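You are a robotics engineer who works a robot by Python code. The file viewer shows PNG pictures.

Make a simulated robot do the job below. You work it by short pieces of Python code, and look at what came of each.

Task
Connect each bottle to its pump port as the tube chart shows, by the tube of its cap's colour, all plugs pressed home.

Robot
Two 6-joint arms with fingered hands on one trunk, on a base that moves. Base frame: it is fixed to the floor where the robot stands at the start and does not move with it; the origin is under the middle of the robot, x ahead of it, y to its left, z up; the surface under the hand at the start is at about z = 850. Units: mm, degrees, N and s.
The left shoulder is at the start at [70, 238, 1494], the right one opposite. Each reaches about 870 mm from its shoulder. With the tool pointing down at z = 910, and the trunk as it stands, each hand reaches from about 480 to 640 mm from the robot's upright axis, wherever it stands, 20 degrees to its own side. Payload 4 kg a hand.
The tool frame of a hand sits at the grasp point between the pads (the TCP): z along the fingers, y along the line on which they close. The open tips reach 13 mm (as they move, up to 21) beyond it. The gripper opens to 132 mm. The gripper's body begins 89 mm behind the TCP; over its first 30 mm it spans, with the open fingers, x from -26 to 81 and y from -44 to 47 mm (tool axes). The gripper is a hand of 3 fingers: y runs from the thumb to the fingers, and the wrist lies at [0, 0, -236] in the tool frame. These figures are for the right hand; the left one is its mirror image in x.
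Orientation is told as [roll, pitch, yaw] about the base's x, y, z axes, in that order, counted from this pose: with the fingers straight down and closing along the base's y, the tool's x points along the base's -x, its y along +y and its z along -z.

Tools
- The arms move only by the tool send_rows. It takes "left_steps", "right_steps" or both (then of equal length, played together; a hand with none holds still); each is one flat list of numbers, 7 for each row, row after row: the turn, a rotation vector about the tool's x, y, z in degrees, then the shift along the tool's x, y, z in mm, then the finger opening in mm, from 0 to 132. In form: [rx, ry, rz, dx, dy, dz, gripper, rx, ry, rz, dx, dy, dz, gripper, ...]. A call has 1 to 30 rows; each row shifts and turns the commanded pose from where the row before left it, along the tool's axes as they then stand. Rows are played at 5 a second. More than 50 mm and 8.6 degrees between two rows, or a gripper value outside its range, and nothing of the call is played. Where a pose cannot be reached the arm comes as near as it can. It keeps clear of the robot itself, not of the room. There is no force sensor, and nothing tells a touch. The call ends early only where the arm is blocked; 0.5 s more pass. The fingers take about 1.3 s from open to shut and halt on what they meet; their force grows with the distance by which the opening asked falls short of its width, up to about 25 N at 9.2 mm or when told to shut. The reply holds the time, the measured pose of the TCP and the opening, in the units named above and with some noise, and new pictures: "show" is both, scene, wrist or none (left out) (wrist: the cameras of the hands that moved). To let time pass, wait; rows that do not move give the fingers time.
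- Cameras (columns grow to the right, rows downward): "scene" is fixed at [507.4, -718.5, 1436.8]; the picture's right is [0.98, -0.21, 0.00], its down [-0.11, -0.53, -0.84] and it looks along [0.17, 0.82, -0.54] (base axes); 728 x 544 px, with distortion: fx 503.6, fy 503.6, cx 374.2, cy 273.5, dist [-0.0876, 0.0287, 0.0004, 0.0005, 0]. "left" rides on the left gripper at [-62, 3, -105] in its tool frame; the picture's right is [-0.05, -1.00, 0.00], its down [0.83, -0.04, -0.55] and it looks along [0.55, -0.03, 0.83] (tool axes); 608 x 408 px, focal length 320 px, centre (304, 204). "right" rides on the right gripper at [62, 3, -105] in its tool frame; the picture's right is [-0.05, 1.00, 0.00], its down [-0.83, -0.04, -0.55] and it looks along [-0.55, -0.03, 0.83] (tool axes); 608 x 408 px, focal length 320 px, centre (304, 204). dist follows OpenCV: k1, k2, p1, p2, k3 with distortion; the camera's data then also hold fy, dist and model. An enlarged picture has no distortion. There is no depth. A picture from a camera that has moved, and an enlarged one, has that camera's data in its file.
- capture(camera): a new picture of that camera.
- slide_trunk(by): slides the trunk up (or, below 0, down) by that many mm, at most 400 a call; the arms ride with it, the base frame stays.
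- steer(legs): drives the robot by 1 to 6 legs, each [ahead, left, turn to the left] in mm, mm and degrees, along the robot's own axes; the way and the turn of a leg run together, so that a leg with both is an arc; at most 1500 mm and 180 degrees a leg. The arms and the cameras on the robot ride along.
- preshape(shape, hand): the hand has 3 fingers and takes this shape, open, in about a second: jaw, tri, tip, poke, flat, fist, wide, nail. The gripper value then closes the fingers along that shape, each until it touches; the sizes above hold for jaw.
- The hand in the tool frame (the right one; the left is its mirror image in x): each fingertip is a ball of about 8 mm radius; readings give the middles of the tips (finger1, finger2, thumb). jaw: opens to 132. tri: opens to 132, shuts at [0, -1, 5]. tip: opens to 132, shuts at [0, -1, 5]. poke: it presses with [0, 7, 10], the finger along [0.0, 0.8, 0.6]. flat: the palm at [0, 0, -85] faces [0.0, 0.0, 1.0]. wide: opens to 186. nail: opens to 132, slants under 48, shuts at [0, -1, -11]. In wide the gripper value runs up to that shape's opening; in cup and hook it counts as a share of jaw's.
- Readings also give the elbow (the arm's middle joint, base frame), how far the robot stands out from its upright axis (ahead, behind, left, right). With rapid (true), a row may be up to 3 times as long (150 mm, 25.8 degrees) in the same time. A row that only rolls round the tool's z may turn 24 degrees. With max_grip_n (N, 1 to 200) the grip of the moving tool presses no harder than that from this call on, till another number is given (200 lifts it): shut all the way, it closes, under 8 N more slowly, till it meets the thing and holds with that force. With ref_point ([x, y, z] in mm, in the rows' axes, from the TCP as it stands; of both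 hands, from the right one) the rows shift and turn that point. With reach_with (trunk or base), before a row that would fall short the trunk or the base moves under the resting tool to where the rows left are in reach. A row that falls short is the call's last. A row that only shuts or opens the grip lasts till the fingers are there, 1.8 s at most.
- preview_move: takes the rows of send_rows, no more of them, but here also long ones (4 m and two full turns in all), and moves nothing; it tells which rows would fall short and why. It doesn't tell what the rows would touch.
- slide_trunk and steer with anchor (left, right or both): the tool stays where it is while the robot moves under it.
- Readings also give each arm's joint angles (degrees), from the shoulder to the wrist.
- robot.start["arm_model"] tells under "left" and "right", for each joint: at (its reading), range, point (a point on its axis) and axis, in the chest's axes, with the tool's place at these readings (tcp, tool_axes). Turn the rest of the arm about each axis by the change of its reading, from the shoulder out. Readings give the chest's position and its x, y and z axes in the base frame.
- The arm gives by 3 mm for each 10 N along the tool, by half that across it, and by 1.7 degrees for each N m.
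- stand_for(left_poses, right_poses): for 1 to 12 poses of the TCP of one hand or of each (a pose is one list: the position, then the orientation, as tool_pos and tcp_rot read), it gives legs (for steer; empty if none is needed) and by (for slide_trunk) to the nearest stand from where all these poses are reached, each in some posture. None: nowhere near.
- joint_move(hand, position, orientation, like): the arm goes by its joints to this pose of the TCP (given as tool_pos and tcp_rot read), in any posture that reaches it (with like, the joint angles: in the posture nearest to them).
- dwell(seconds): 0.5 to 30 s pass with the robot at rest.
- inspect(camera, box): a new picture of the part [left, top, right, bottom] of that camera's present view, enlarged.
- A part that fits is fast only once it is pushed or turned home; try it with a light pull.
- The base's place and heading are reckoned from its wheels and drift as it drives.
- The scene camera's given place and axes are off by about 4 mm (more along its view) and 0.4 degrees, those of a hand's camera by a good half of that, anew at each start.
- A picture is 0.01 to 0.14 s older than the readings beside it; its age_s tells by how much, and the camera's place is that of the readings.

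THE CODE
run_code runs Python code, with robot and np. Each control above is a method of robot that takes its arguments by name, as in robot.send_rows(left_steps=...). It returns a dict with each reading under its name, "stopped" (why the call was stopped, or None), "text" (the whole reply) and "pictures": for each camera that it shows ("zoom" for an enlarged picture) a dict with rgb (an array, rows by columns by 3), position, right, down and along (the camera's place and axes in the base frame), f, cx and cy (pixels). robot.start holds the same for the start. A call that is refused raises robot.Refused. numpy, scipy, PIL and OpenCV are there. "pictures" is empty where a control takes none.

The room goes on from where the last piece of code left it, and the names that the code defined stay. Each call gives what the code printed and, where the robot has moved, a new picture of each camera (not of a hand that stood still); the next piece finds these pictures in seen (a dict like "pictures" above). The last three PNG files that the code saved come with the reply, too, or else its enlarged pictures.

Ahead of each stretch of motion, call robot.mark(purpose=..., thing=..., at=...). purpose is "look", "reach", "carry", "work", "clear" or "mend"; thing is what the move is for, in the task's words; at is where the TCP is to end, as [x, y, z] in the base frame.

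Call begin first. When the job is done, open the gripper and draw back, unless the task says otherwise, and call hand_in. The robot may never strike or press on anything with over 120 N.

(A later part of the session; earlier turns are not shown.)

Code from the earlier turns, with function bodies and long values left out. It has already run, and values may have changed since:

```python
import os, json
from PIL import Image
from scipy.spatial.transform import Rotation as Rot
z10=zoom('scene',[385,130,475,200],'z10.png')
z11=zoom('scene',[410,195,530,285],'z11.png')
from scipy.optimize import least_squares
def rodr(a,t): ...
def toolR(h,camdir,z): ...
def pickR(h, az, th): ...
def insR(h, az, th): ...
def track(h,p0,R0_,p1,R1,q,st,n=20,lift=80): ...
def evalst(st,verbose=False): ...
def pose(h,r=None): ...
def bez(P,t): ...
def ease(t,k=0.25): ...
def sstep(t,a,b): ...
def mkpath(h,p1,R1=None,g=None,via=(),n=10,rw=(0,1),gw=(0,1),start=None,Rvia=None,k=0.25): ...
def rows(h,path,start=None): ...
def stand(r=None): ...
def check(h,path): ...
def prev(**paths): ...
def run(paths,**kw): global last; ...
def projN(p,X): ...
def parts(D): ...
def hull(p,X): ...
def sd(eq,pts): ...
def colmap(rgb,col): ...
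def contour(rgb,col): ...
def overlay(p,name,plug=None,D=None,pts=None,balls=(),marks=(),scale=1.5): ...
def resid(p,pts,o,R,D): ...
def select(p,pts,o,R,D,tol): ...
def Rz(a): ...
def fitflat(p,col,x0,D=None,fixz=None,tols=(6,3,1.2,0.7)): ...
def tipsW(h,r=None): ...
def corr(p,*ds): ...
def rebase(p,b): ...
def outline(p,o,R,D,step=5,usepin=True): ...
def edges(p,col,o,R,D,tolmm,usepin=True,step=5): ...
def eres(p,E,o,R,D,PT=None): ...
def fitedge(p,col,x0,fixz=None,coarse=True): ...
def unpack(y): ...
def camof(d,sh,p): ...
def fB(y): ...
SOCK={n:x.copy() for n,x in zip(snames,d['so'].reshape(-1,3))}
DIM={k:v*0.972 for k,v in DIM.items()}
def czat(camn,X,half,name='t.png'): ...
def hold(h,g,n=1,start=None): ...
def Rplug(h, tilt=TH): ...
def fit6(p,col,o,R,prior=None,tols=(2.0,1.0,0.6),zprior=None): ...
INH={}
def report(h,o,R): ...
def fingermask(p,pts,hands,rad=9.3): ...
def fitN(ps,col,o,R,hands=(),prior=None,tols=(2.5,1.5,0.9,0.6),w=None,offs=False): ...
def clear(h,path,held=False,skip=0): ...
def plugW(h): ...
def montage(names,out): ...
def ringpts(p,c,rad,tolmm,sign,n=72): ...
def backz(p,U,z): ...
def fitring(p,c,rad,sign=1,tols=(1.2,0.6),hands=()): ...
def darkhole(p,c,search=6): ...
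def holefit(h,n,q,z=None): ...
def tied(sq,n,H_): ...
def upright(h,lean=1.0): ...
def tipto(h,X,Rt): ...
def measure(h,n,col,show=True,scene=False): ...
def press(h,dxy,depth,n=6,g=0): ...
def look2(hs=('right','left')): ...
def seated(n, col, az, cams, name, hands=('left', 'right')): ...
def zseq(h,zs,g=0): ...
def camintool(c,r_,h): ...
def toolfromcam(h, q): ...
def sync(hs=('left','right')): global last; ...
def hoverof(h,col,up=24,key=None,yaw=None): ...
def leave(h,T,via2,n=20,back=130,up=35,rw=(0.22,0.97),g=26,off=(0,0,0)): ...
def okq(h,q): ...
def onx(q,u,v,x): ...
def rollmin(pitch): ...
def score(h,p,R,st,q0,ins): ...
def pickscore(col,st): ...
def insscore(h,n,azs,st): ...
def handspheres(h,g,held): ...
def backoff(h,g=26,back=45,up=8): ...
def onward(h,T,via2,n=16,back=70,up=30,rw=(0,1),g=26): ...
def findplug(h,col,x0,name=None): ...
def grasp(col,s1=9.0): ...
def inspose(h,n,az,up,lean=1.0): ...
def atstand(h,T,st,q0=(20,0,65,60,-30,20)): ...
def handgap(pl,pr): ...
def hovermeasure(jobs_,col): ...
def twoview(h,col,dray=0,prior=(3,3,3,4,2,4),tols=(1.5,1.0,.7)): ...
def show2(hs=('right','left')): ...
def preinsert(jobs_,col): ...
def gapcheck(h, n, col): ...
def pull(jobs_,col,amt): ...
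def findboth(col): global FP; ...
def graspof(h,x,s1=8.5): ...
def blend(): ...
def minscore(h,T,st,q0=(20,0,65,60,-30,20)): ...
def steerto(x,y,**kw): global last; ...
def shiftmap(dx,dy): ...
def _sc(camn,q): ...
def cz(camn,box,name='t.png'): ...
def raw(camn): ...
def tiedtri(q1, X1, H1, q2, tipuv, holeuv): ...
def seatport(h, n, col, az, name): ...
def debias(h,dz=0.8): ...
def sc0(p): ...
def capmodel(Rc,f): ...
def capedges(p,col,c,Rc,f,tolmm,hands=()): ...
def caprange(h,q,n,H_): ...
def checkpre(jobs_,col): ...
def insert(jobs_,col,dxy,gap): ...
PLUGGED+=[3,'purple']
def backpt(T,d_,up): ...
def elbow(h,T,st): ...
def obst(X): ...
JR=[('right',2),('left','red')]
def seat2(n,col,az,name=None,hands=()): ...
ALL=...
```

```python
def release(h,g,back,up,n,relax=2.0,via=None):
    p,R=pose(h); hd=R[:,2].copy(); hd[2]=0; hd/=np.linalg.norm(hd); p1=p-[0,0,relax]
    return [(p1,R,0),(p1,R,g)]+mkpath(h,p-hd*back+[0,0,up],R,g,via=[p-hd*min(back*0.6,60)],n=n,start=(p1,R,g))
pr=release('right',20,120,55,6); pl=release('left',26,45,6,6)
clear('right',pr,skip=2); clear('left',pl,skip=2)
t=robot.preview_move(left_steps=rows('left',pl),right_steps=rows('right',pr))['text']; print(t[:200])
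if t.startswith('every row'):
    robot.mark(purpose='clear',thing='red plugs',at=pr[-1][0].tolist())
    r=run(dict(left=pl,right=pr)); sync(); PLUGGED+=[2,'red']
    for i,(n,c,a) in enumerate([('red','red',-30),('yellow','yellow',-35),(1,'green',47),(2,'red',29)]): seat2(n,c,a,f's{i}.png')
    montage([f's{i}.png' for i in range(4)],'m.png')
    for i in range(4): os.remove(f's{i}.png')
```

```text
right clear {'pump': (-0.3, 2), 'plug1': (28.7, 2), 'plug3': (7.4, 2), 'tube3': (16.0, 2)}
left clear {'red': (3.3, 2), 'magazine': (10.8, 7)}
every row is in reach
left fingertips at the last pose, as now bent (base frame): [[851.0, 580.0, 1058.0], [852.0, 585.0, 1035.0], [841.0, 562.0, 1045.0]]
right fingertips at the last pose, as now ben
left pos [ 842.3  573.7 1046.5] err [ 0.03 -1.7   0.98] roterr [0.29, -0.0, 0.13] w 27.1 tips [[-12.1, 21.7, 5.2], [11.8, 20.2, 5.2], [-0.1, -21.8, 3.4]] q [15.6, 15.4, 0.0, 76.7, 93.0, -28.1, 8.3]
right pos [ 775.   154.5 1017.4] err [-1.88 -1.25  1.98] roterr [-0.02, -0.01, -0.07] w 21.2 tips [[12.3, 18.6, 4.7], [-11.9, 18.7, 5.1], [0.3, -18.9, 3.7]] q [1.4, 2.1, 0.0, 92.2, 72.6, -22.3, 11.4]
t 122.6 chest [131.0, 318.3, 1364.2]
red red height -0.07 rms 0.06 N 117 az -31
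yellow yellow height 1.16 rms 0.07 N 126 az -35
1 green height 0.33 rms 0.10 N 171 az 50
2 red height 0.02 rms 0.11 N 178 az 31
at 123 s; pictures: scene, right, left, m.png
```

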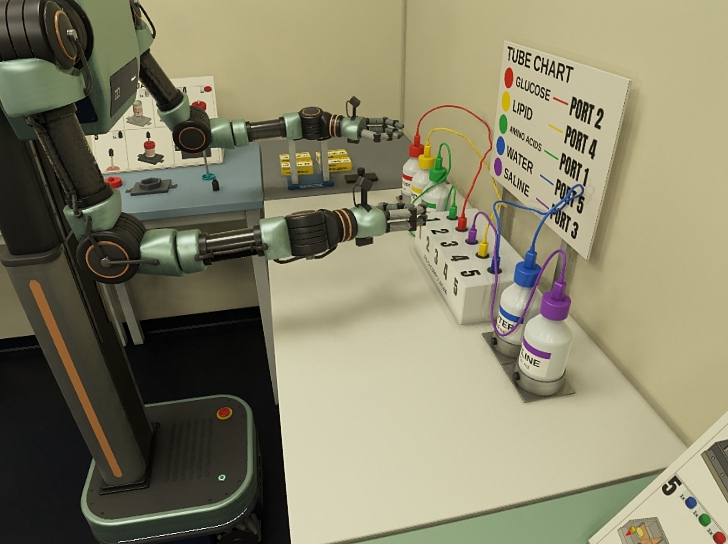

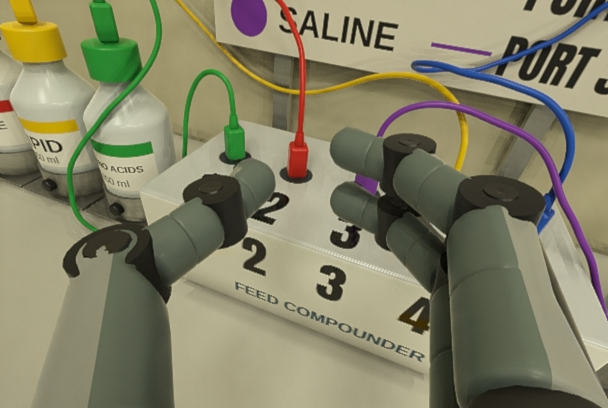

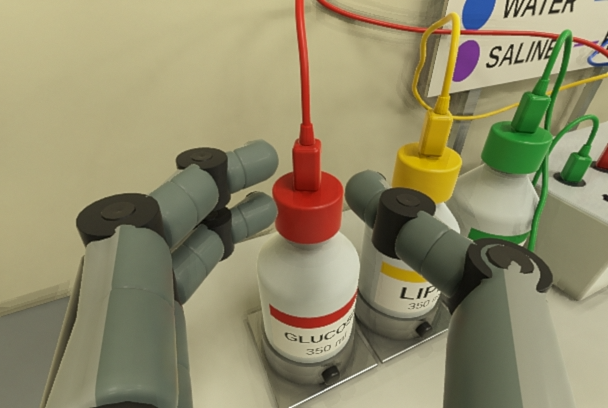

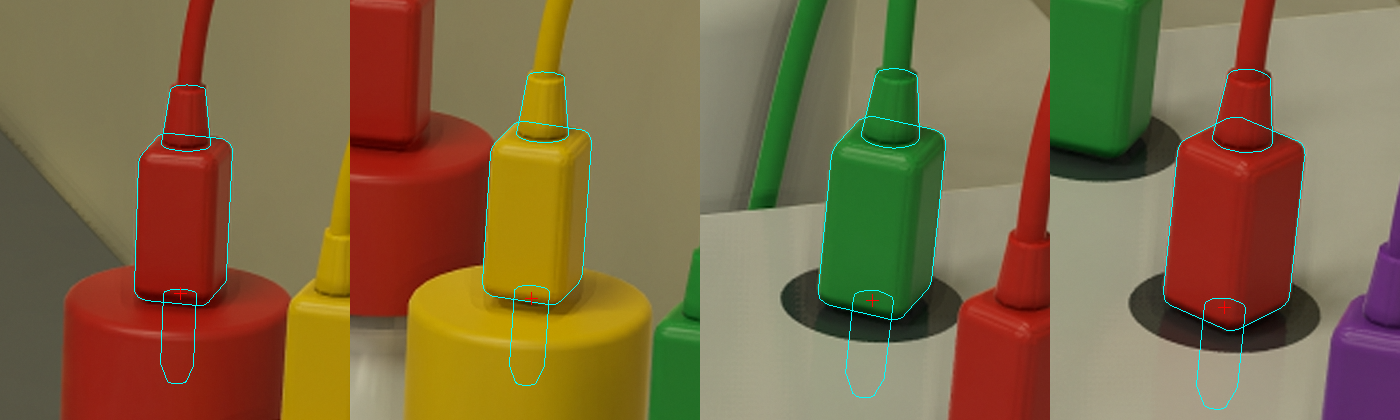

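```python
def standing(h,n,col,az,z):
    q=czat(h,SOCK[n]+[0,3,14],32); c=SOCK[n].copy(); c[2]=z
    hd=np.array([np.cos(np.radians(az)),np.sin(np.radians(az)),0]); Rp=np.c_[[0,0,-1.],np.cross(hd,[0,0,1.]),-hd]
    allp=contour(q['rgb'],col); allp=allp[fingermask(q,allp,[h])]; allp=allp[allp[:,1]<projN(q,[c+[0,0,14]])[0,1]]; mm=np.linalg.norm(c-q['position'])/q['f']; x=np.zeros(2)
    for tol in (6,3,1.5):
        pts=select(q,allp,c+[*x,0],Rp,DIM,tol)[::3]; x=least_squares(lambda y:resid(q,pts,c+[*y,0],Rp,DIM)*mm,x,loss='soft_l1',f_scale=tol/4).x
    o,R,E,rms=fitN([q],col,c+[*x,0],Rp,[h],tols=(1.5,1,.7),prior=[0.4,3,3,6,.5,.5]); overlay(q,'a.png',(o,R)); os.remove('t.png')
    print(n,o,o-SOCK[n],'az %.0f rms %.2f'%(np.degrees(np.arctan2(-R[1,2],-R[0,2])),rms)); return o,R
oy,Ry=standing('left','yellow','yellow',-35,SOCK['yellow'][2]+0.6)
INH['left']=(np.array([22.0,-0.3,8.0]),Rplug('left')@Rot.from_rotvec(np.radians([0,-2.0,3.0])).as_matrix())
T=inspose('left','yellow',-32,0,lean=0); T=(T[0]+oy-SOCK['yellow'],T[1]); print(T[0])
hd=T[1][:,2].copy(); hd[2]=0; hd/=np.linalg.norm(hd)
pl=mkpath('left',*T,26,via=[[825,530,1048],T[0]-hd*60+[0,0,4],T[0]-hd*35],n=9,rw=(0,0.7))
PLUGGED.remove('yellow'); clear('left',pl); PLUGGED.append('yellow')
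print([round(float((obst(p+handspheres('left',26,False)[0]@R.T)['plugyellow']-handspheres('left',26,False)[1]).min()),1) for p,R,g in pl]); prev(left=pl)
```

```text
yellow [ 894.26  462.59 1017.6 ] [1.71 2.06 0.75] az -32 rms 0.09
[ 888.33  465.25 1040.09]
left clear {'yellow': (4.1, 8), 'red': (6.9, 8), 'plugred': (5.0, 8), 'tubered': (12.1, 8), 'magazine': (14.3, 0)}
[85.4, 77.9, 66.1, 53.3, 39.0, 23.6, 8.9, 2.4, 1.7]
left q [ 26.46   4.15  62.16  88.24 -33.66   0.96] margin 27.2 err 0.000 dq 5 minpitch 28 maxrot 1.5 maxstep 19.7
every row is in reach
left fingertips at the last pose, as now bent (base frame): [[904.0, 479.0, 1051.0], [903.0, 481.0, 1027.0], [880.0, 444.0, 1037.0]]
at 123 s; pictures: scene, a.png
```

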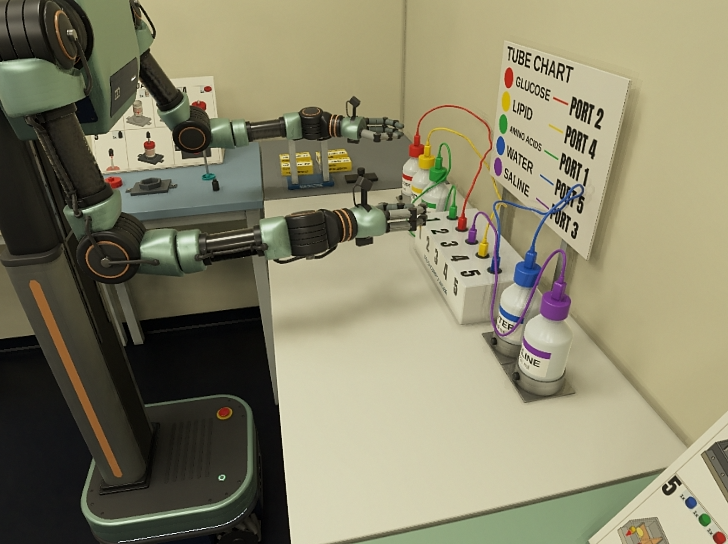

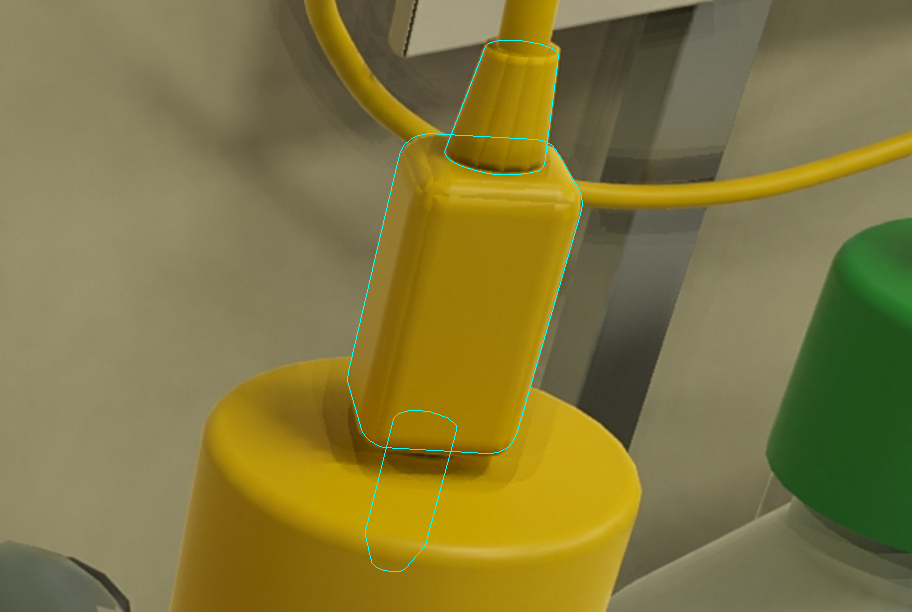

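```python
T=inspose('left','yellow',-29,0,lean=0); T=(T[0]+oy-SOCK['yellow'],T[1]); hd=T[1][:,2].copy(); hd[2]=0; hd/=np.linalg.norm(hd)
pl=mkpath('left',*T,26,via=[[825,530,1048],T[0]-hd*60+[0,0,4],T[0]-hd*35],n=9,rw=(0,0.7))
robot.mark(purpose='mend',thing='yellow plug on the lipid bottle',at=T[0].tolist())
r=run(dict(left=pl)); sync(('left',))
q=czat('left',oy+[0,0,10],32); o,R,E,rms=fitN([q],'yellow',oy,Ry,['left'],tols=(3,2,1,.7),prior=[1,3,3,6,.5,.5]); report('left',o,R); overlay(q,'a.png',(o,R),balls=[(t,8.3) for t in tipsW('left')])
czat('scene',SOCK['yellow']+[0,0,14],36,'b.png'); os.remove('t.png')
```

```text
left pos [ 887.8  463.9 1038.1] err [-0.4  -1.04 -1.99] roterr [0.3, 0.3, 0.15] w 27.1 tips [[-12.1, 21.7, 5.2], [11.8, 20.2, 5.2], [-0.1, -21.8, 3.4]] q [25.7, 2.1, 0.0, 63.9, 84.1, -29.9, 3.5]
t 124.8 chest [131.2, 318.0, 1364.2]
left front [ 891.29  463.07 1017.84] in tool [20.59  1.64  4.96] rot vs nominal(plug axes) [ 5.33 -1.63  2.59] tips in plug frame [[-33.4, -18.8, -0.9], [-9.6, -18.2, 0.8], [-19.7, 24.2, -2.3]]
at 125 s; pictures: scene, left, a.png, b.png
```

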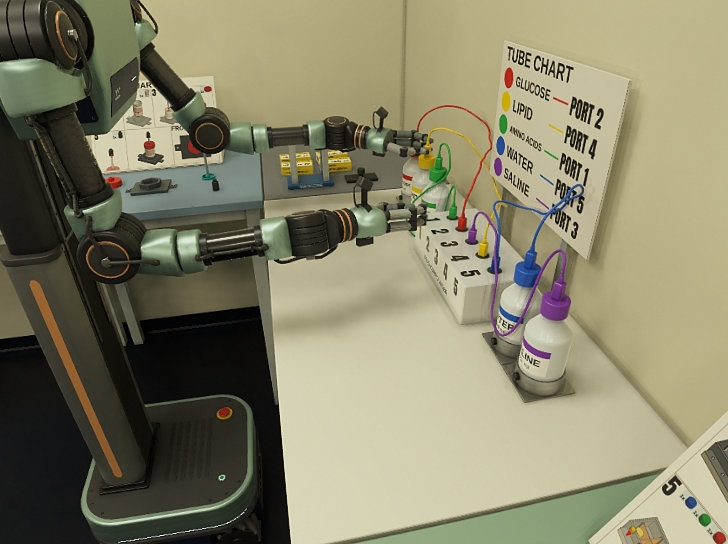

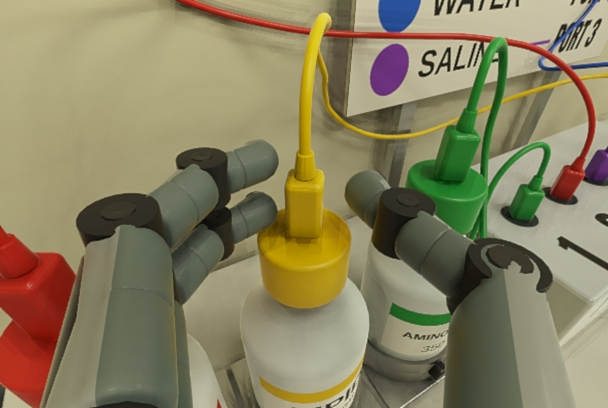

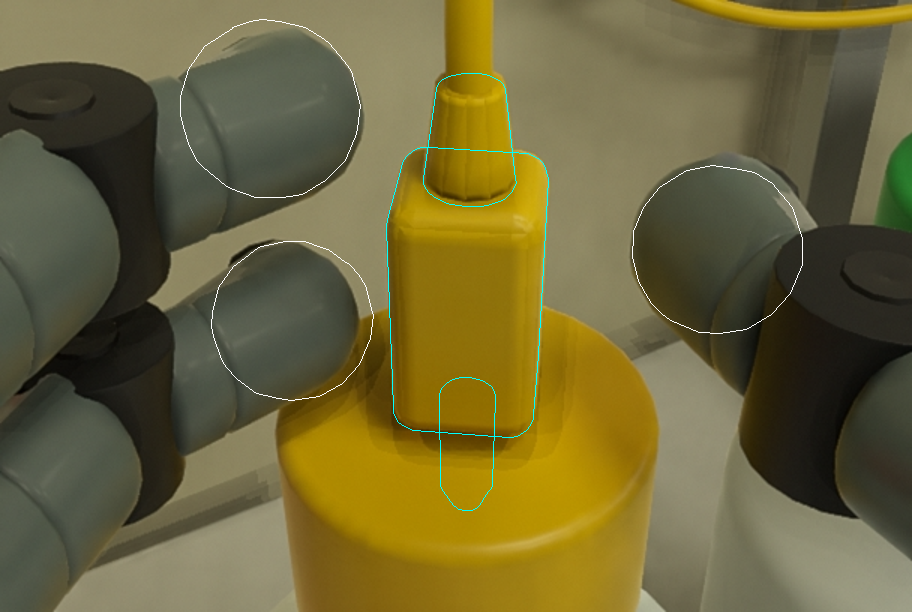

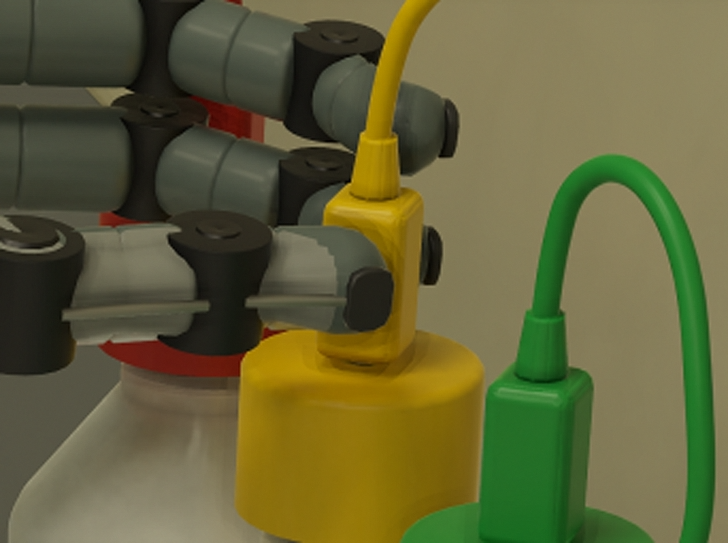

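```python
p,R=pose('left'); p1=p+R[:,1]*2.2+[0,0,1.0]
robot.mark(purpose='mend',thing='press the yellow plug home on the lipid bottle',at=(p1-[0,0,1.2]).tolist())
r=run(dict(left=[(p1,R,26),(p1,R,26),(p1,R,0)]+[(p1-[0,0,z],R,0) for z in (2.5,6,9,10)])); sync(('left',))
seat2('yellow','yellow',-33,'a.png',hands=('left',)); czat('scene',SOCK['yellow']+[0,0,14],36,'b.png')
```

```text
left pos [ 888.1  465.2 1036.9] err [0.05 0.91 7.15] roterr [-0.06, -0.65, -0.12] w 10.2 tips [[-12.0, 10.5, 5.0], [12.2, 12.8, 4.2], [-0.1, -11.8, 3.7]] q [26.5, 2.5, 0.0, 61.8, 88.1, -30.1, -0.3]
t 127.4 chest [128.8, 317.3, 1363.7]
yellow yellow height 0.12 rms 0.12 N 42 az -36
at 127 s; pictures: scene, left, a.png, b.png
```

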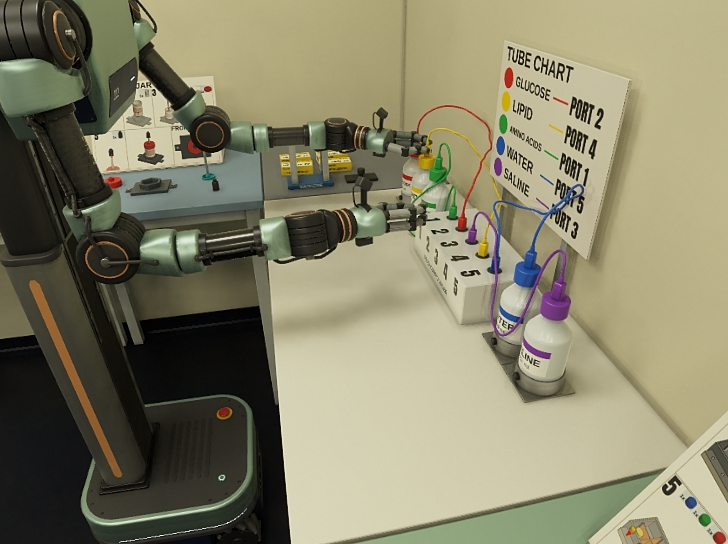

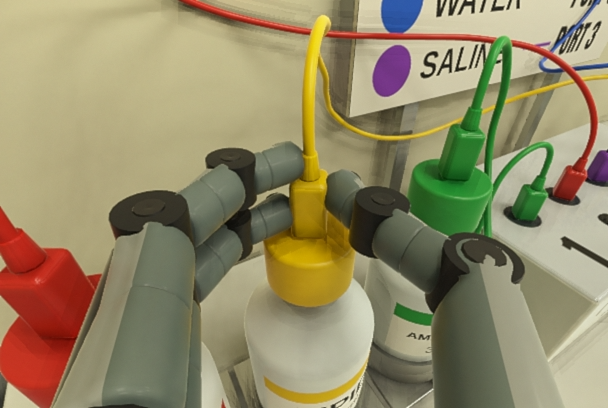

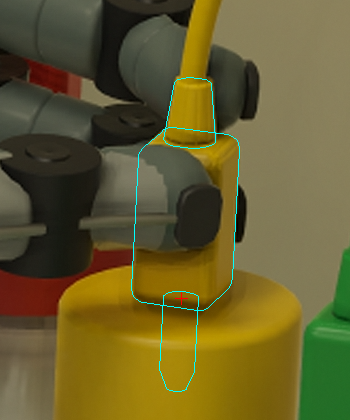

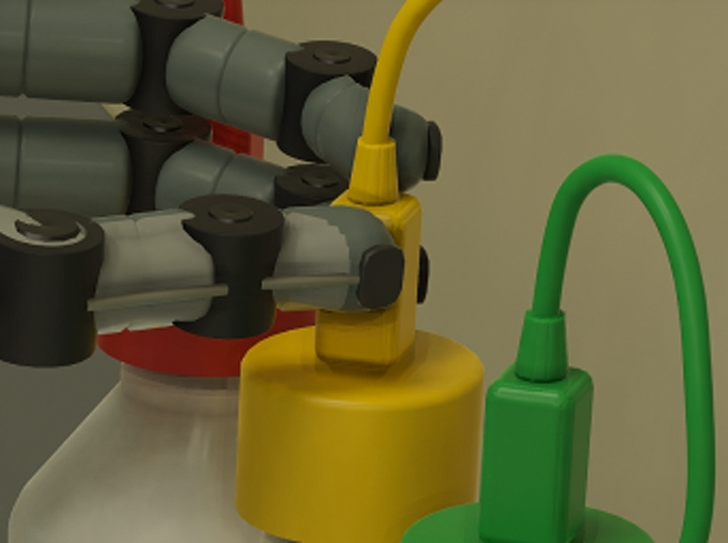

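```python
robot.mark(purpose='work',thing='check the yellow plug with a light pull',at=(pose('left')[0]+[0,0,1]).tolist())
r=run(dict(left=zseq('left',[2.5,6,9,10]))); sync(('left',))
seat2('yellow','yellow',-33,'a.png',hands=('left',))
```

```text
left pos [ 888.5  465.5 1036.9] err [  0.59  -0.41 -11.76] roterr [0.31, 0.68, 0.03] w 10.1 tips [[-12.0, 10.5, 5.0], [12.2, 12.8, 4.2], [-0.1, -11.8, 3.7]] q [26.0, 2.5, 0.0, 63.4, 85.0, -30.2, 3.1]
t 128.3 chest [131.0, 315.9, 1364.7]
yellow yellow height 0.07 rms 0.09 N 34 az -35
at 128 s; pictures: scene, left, a.png
```

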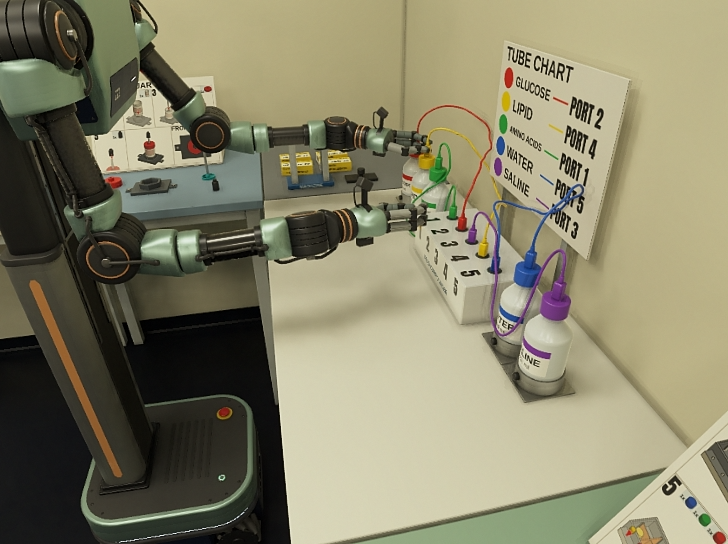

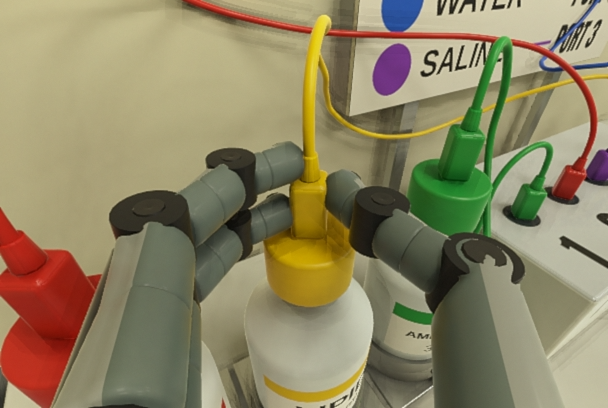

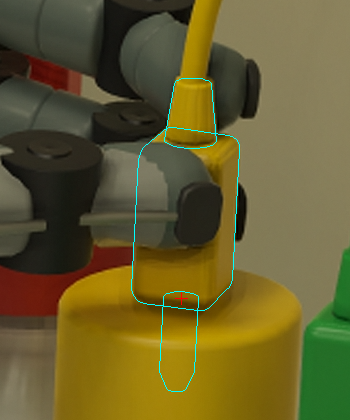

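```python
pl=release('left',26,120,55,6,relax=2.5)
clear('left',pl,skip=3)
t=robot.preview_move(left_steps=rows('left',pl))['text']; print(t[:60])
if t.startswith('every row'):
    robot.mark(purpose='clear',thing='yellow plug',at=pl[-1][0].tolist())
    r=run(dict(left=pl)); last=robot.dwell(seconds=2); sync()
    ALL=[('red','red',-30),('yellow','yellow',-35),('green','green',-35),('blue','blue',37),('purple','purple',28),(1,'green',49),(2,'red',30),(3,'purple',-35),(4,'yellow',41),(5,'blue',-29)]
    for i,(n,c,a) in enumerate(ALL): seat2(n,c,a,f's{i}.png')
    montage([f's{i}.png' for i in range(5)],'m.png'); montage([f's{i}.png' for i in range(5,10)],'m2.png')
    for i in range(10): os.remove(f's{i}.png')
    cz('scene',[370,80,640,410],'a.png')
```

```text
left clear {'yellow': (20.7, 3), 'red': (18.7, 3), 'plugred': (24.3, 3), 'plugyellow': (24.3, 3), 'tubered': (30.5, 3), 'tubeyellow': (31.8, 3)}
every row is in reach
left fingertips at the last pose, as n
left pos [ 783.7  522.9 1093.9] err [ 0.37 -0.58  0.52] roterr [0.08, -0.04, 0.04] w 25.8 tips [[-12.7, 21.3, 4.7], [11.6, 21.3, 4.8], [-0.2, -22.2, 4.3]] q [6.6, 15.0, 0.0, 98.3, 72.1, -32.3, 32.8]
t 130.9 chest [130.8, 319.3, 1365.0]
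red red height -0.08 rms 0.06 N 117 az -31
yellow yellow height 0.09 rms 0.07 N 123 az -35
green green height -0.27 rms 0.06 N 124 az -36
blue blue height 0.40 rms 0.08 N 156 az 38
purple purple height 0.14 rms 0.10 N 149 az 27
1 green height 0.32 rms 0.11 N 171 az 50
2 red height 0.02 rms 0.10 N 179 az 31
3 purple height 0.04 rms 0.11 N 183 az -36
4 yellow height 0.29 rms 0.09 N 195 az 42
5 blue height 0.07 rms 0.16 N 197 az -30
at 133 s; pictures: scene, left, m.png, m2.png, a.png
```

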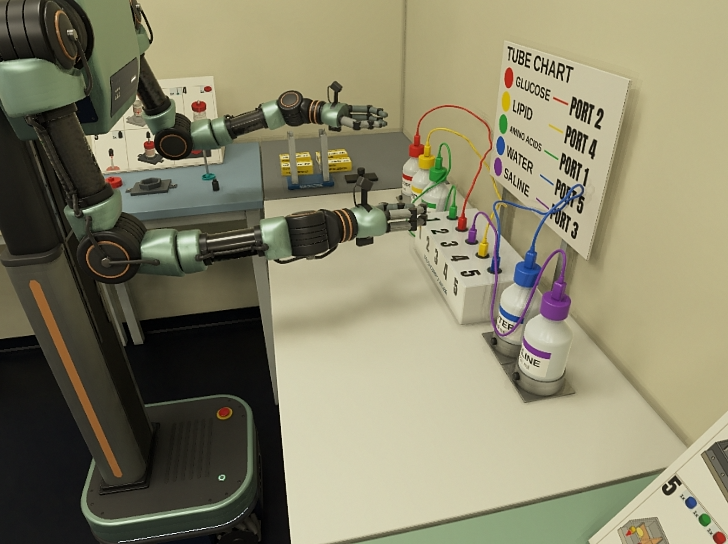

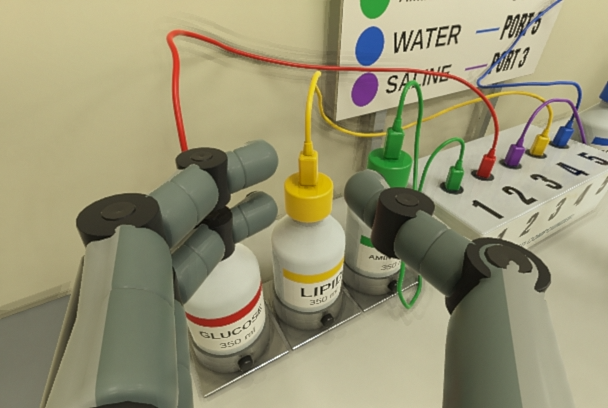

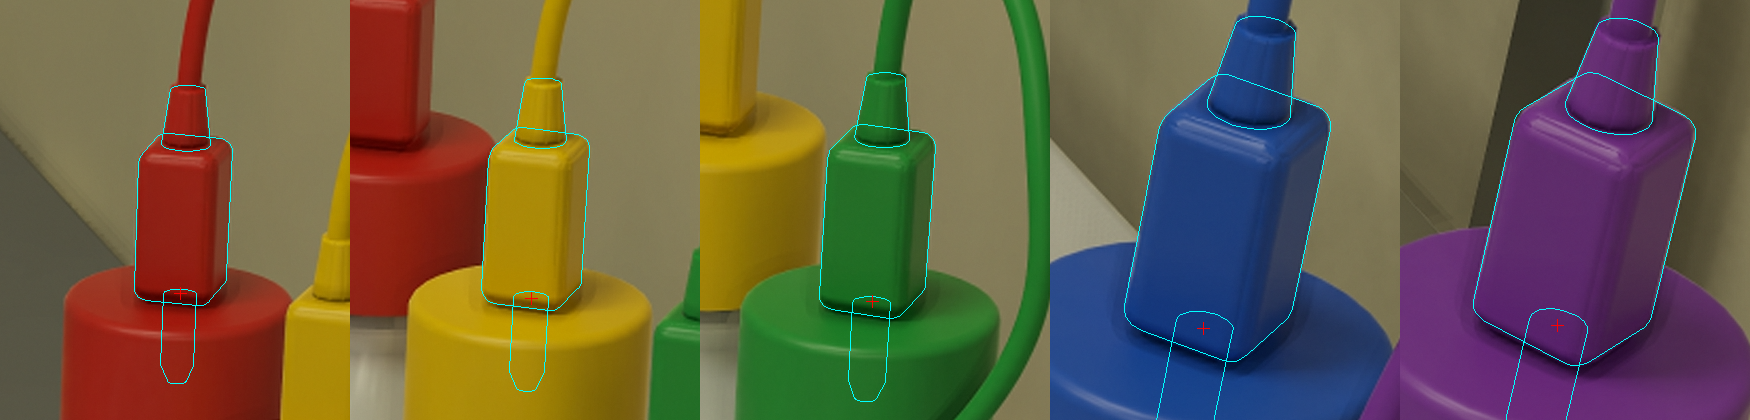

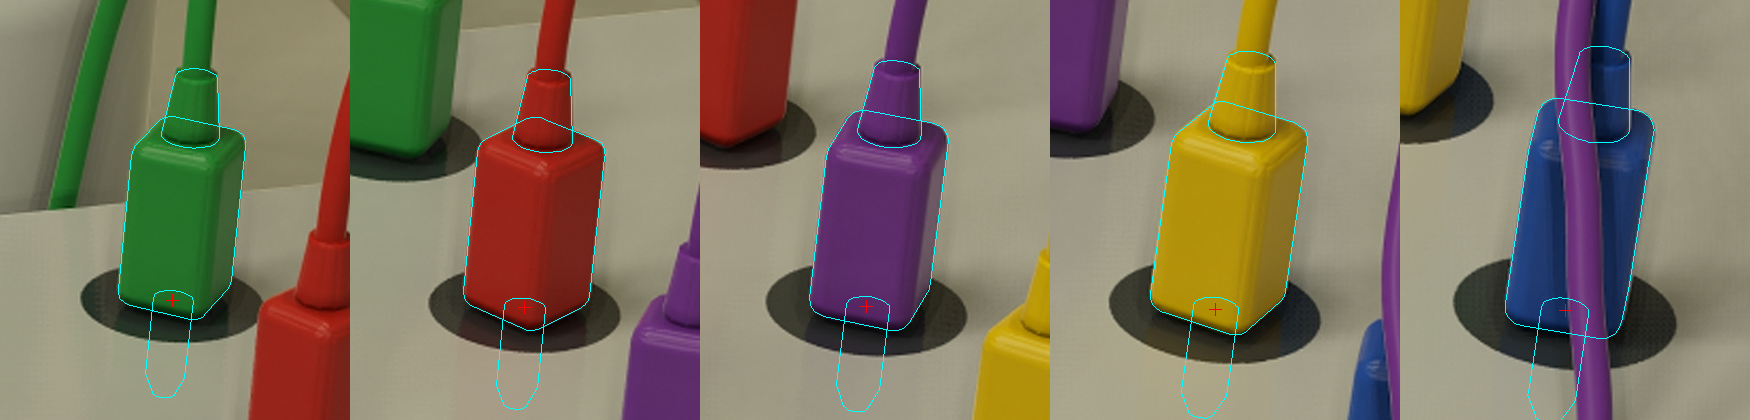

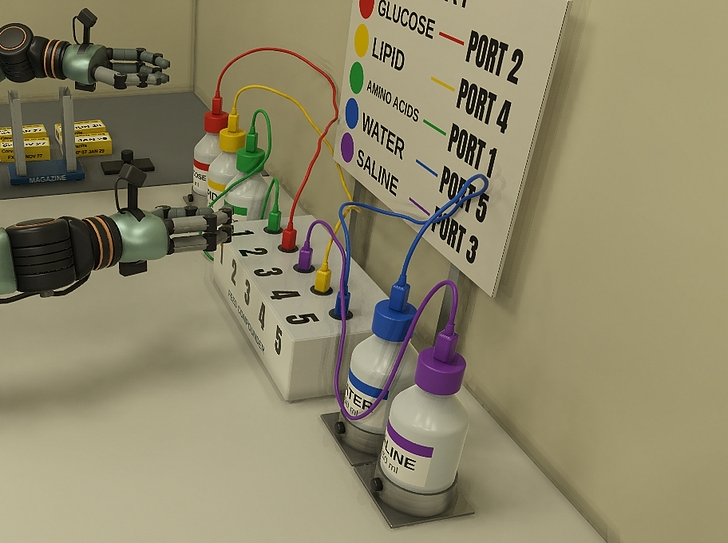

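```python
r = robot.capture(camera="scene")
from PIL import Image
Image.fromarray(np.asarray(r["pictures"]["scene"]["rgb"]).astype("uint8")).resize((1456,1088), Image.LANCZOS).save("final_scene.png")
print(r["text"][:1500])
```

```text
taken
at 133 s; pictures: final_scene.png
```

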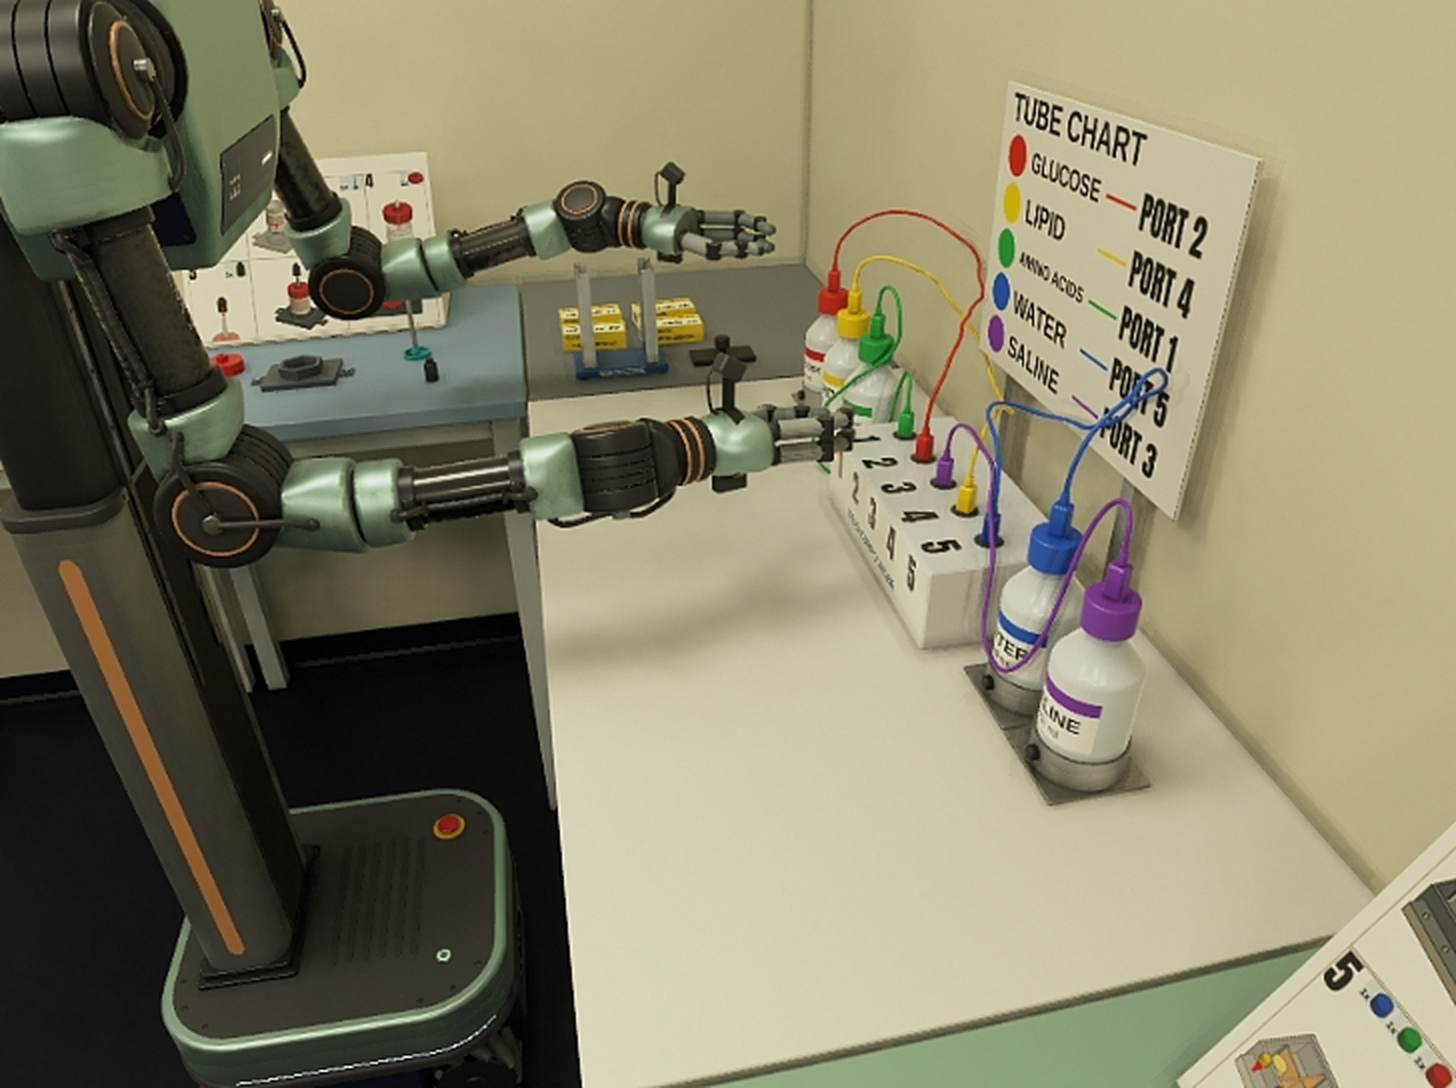

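Request:
hand_in()

```text
Handed in.
```

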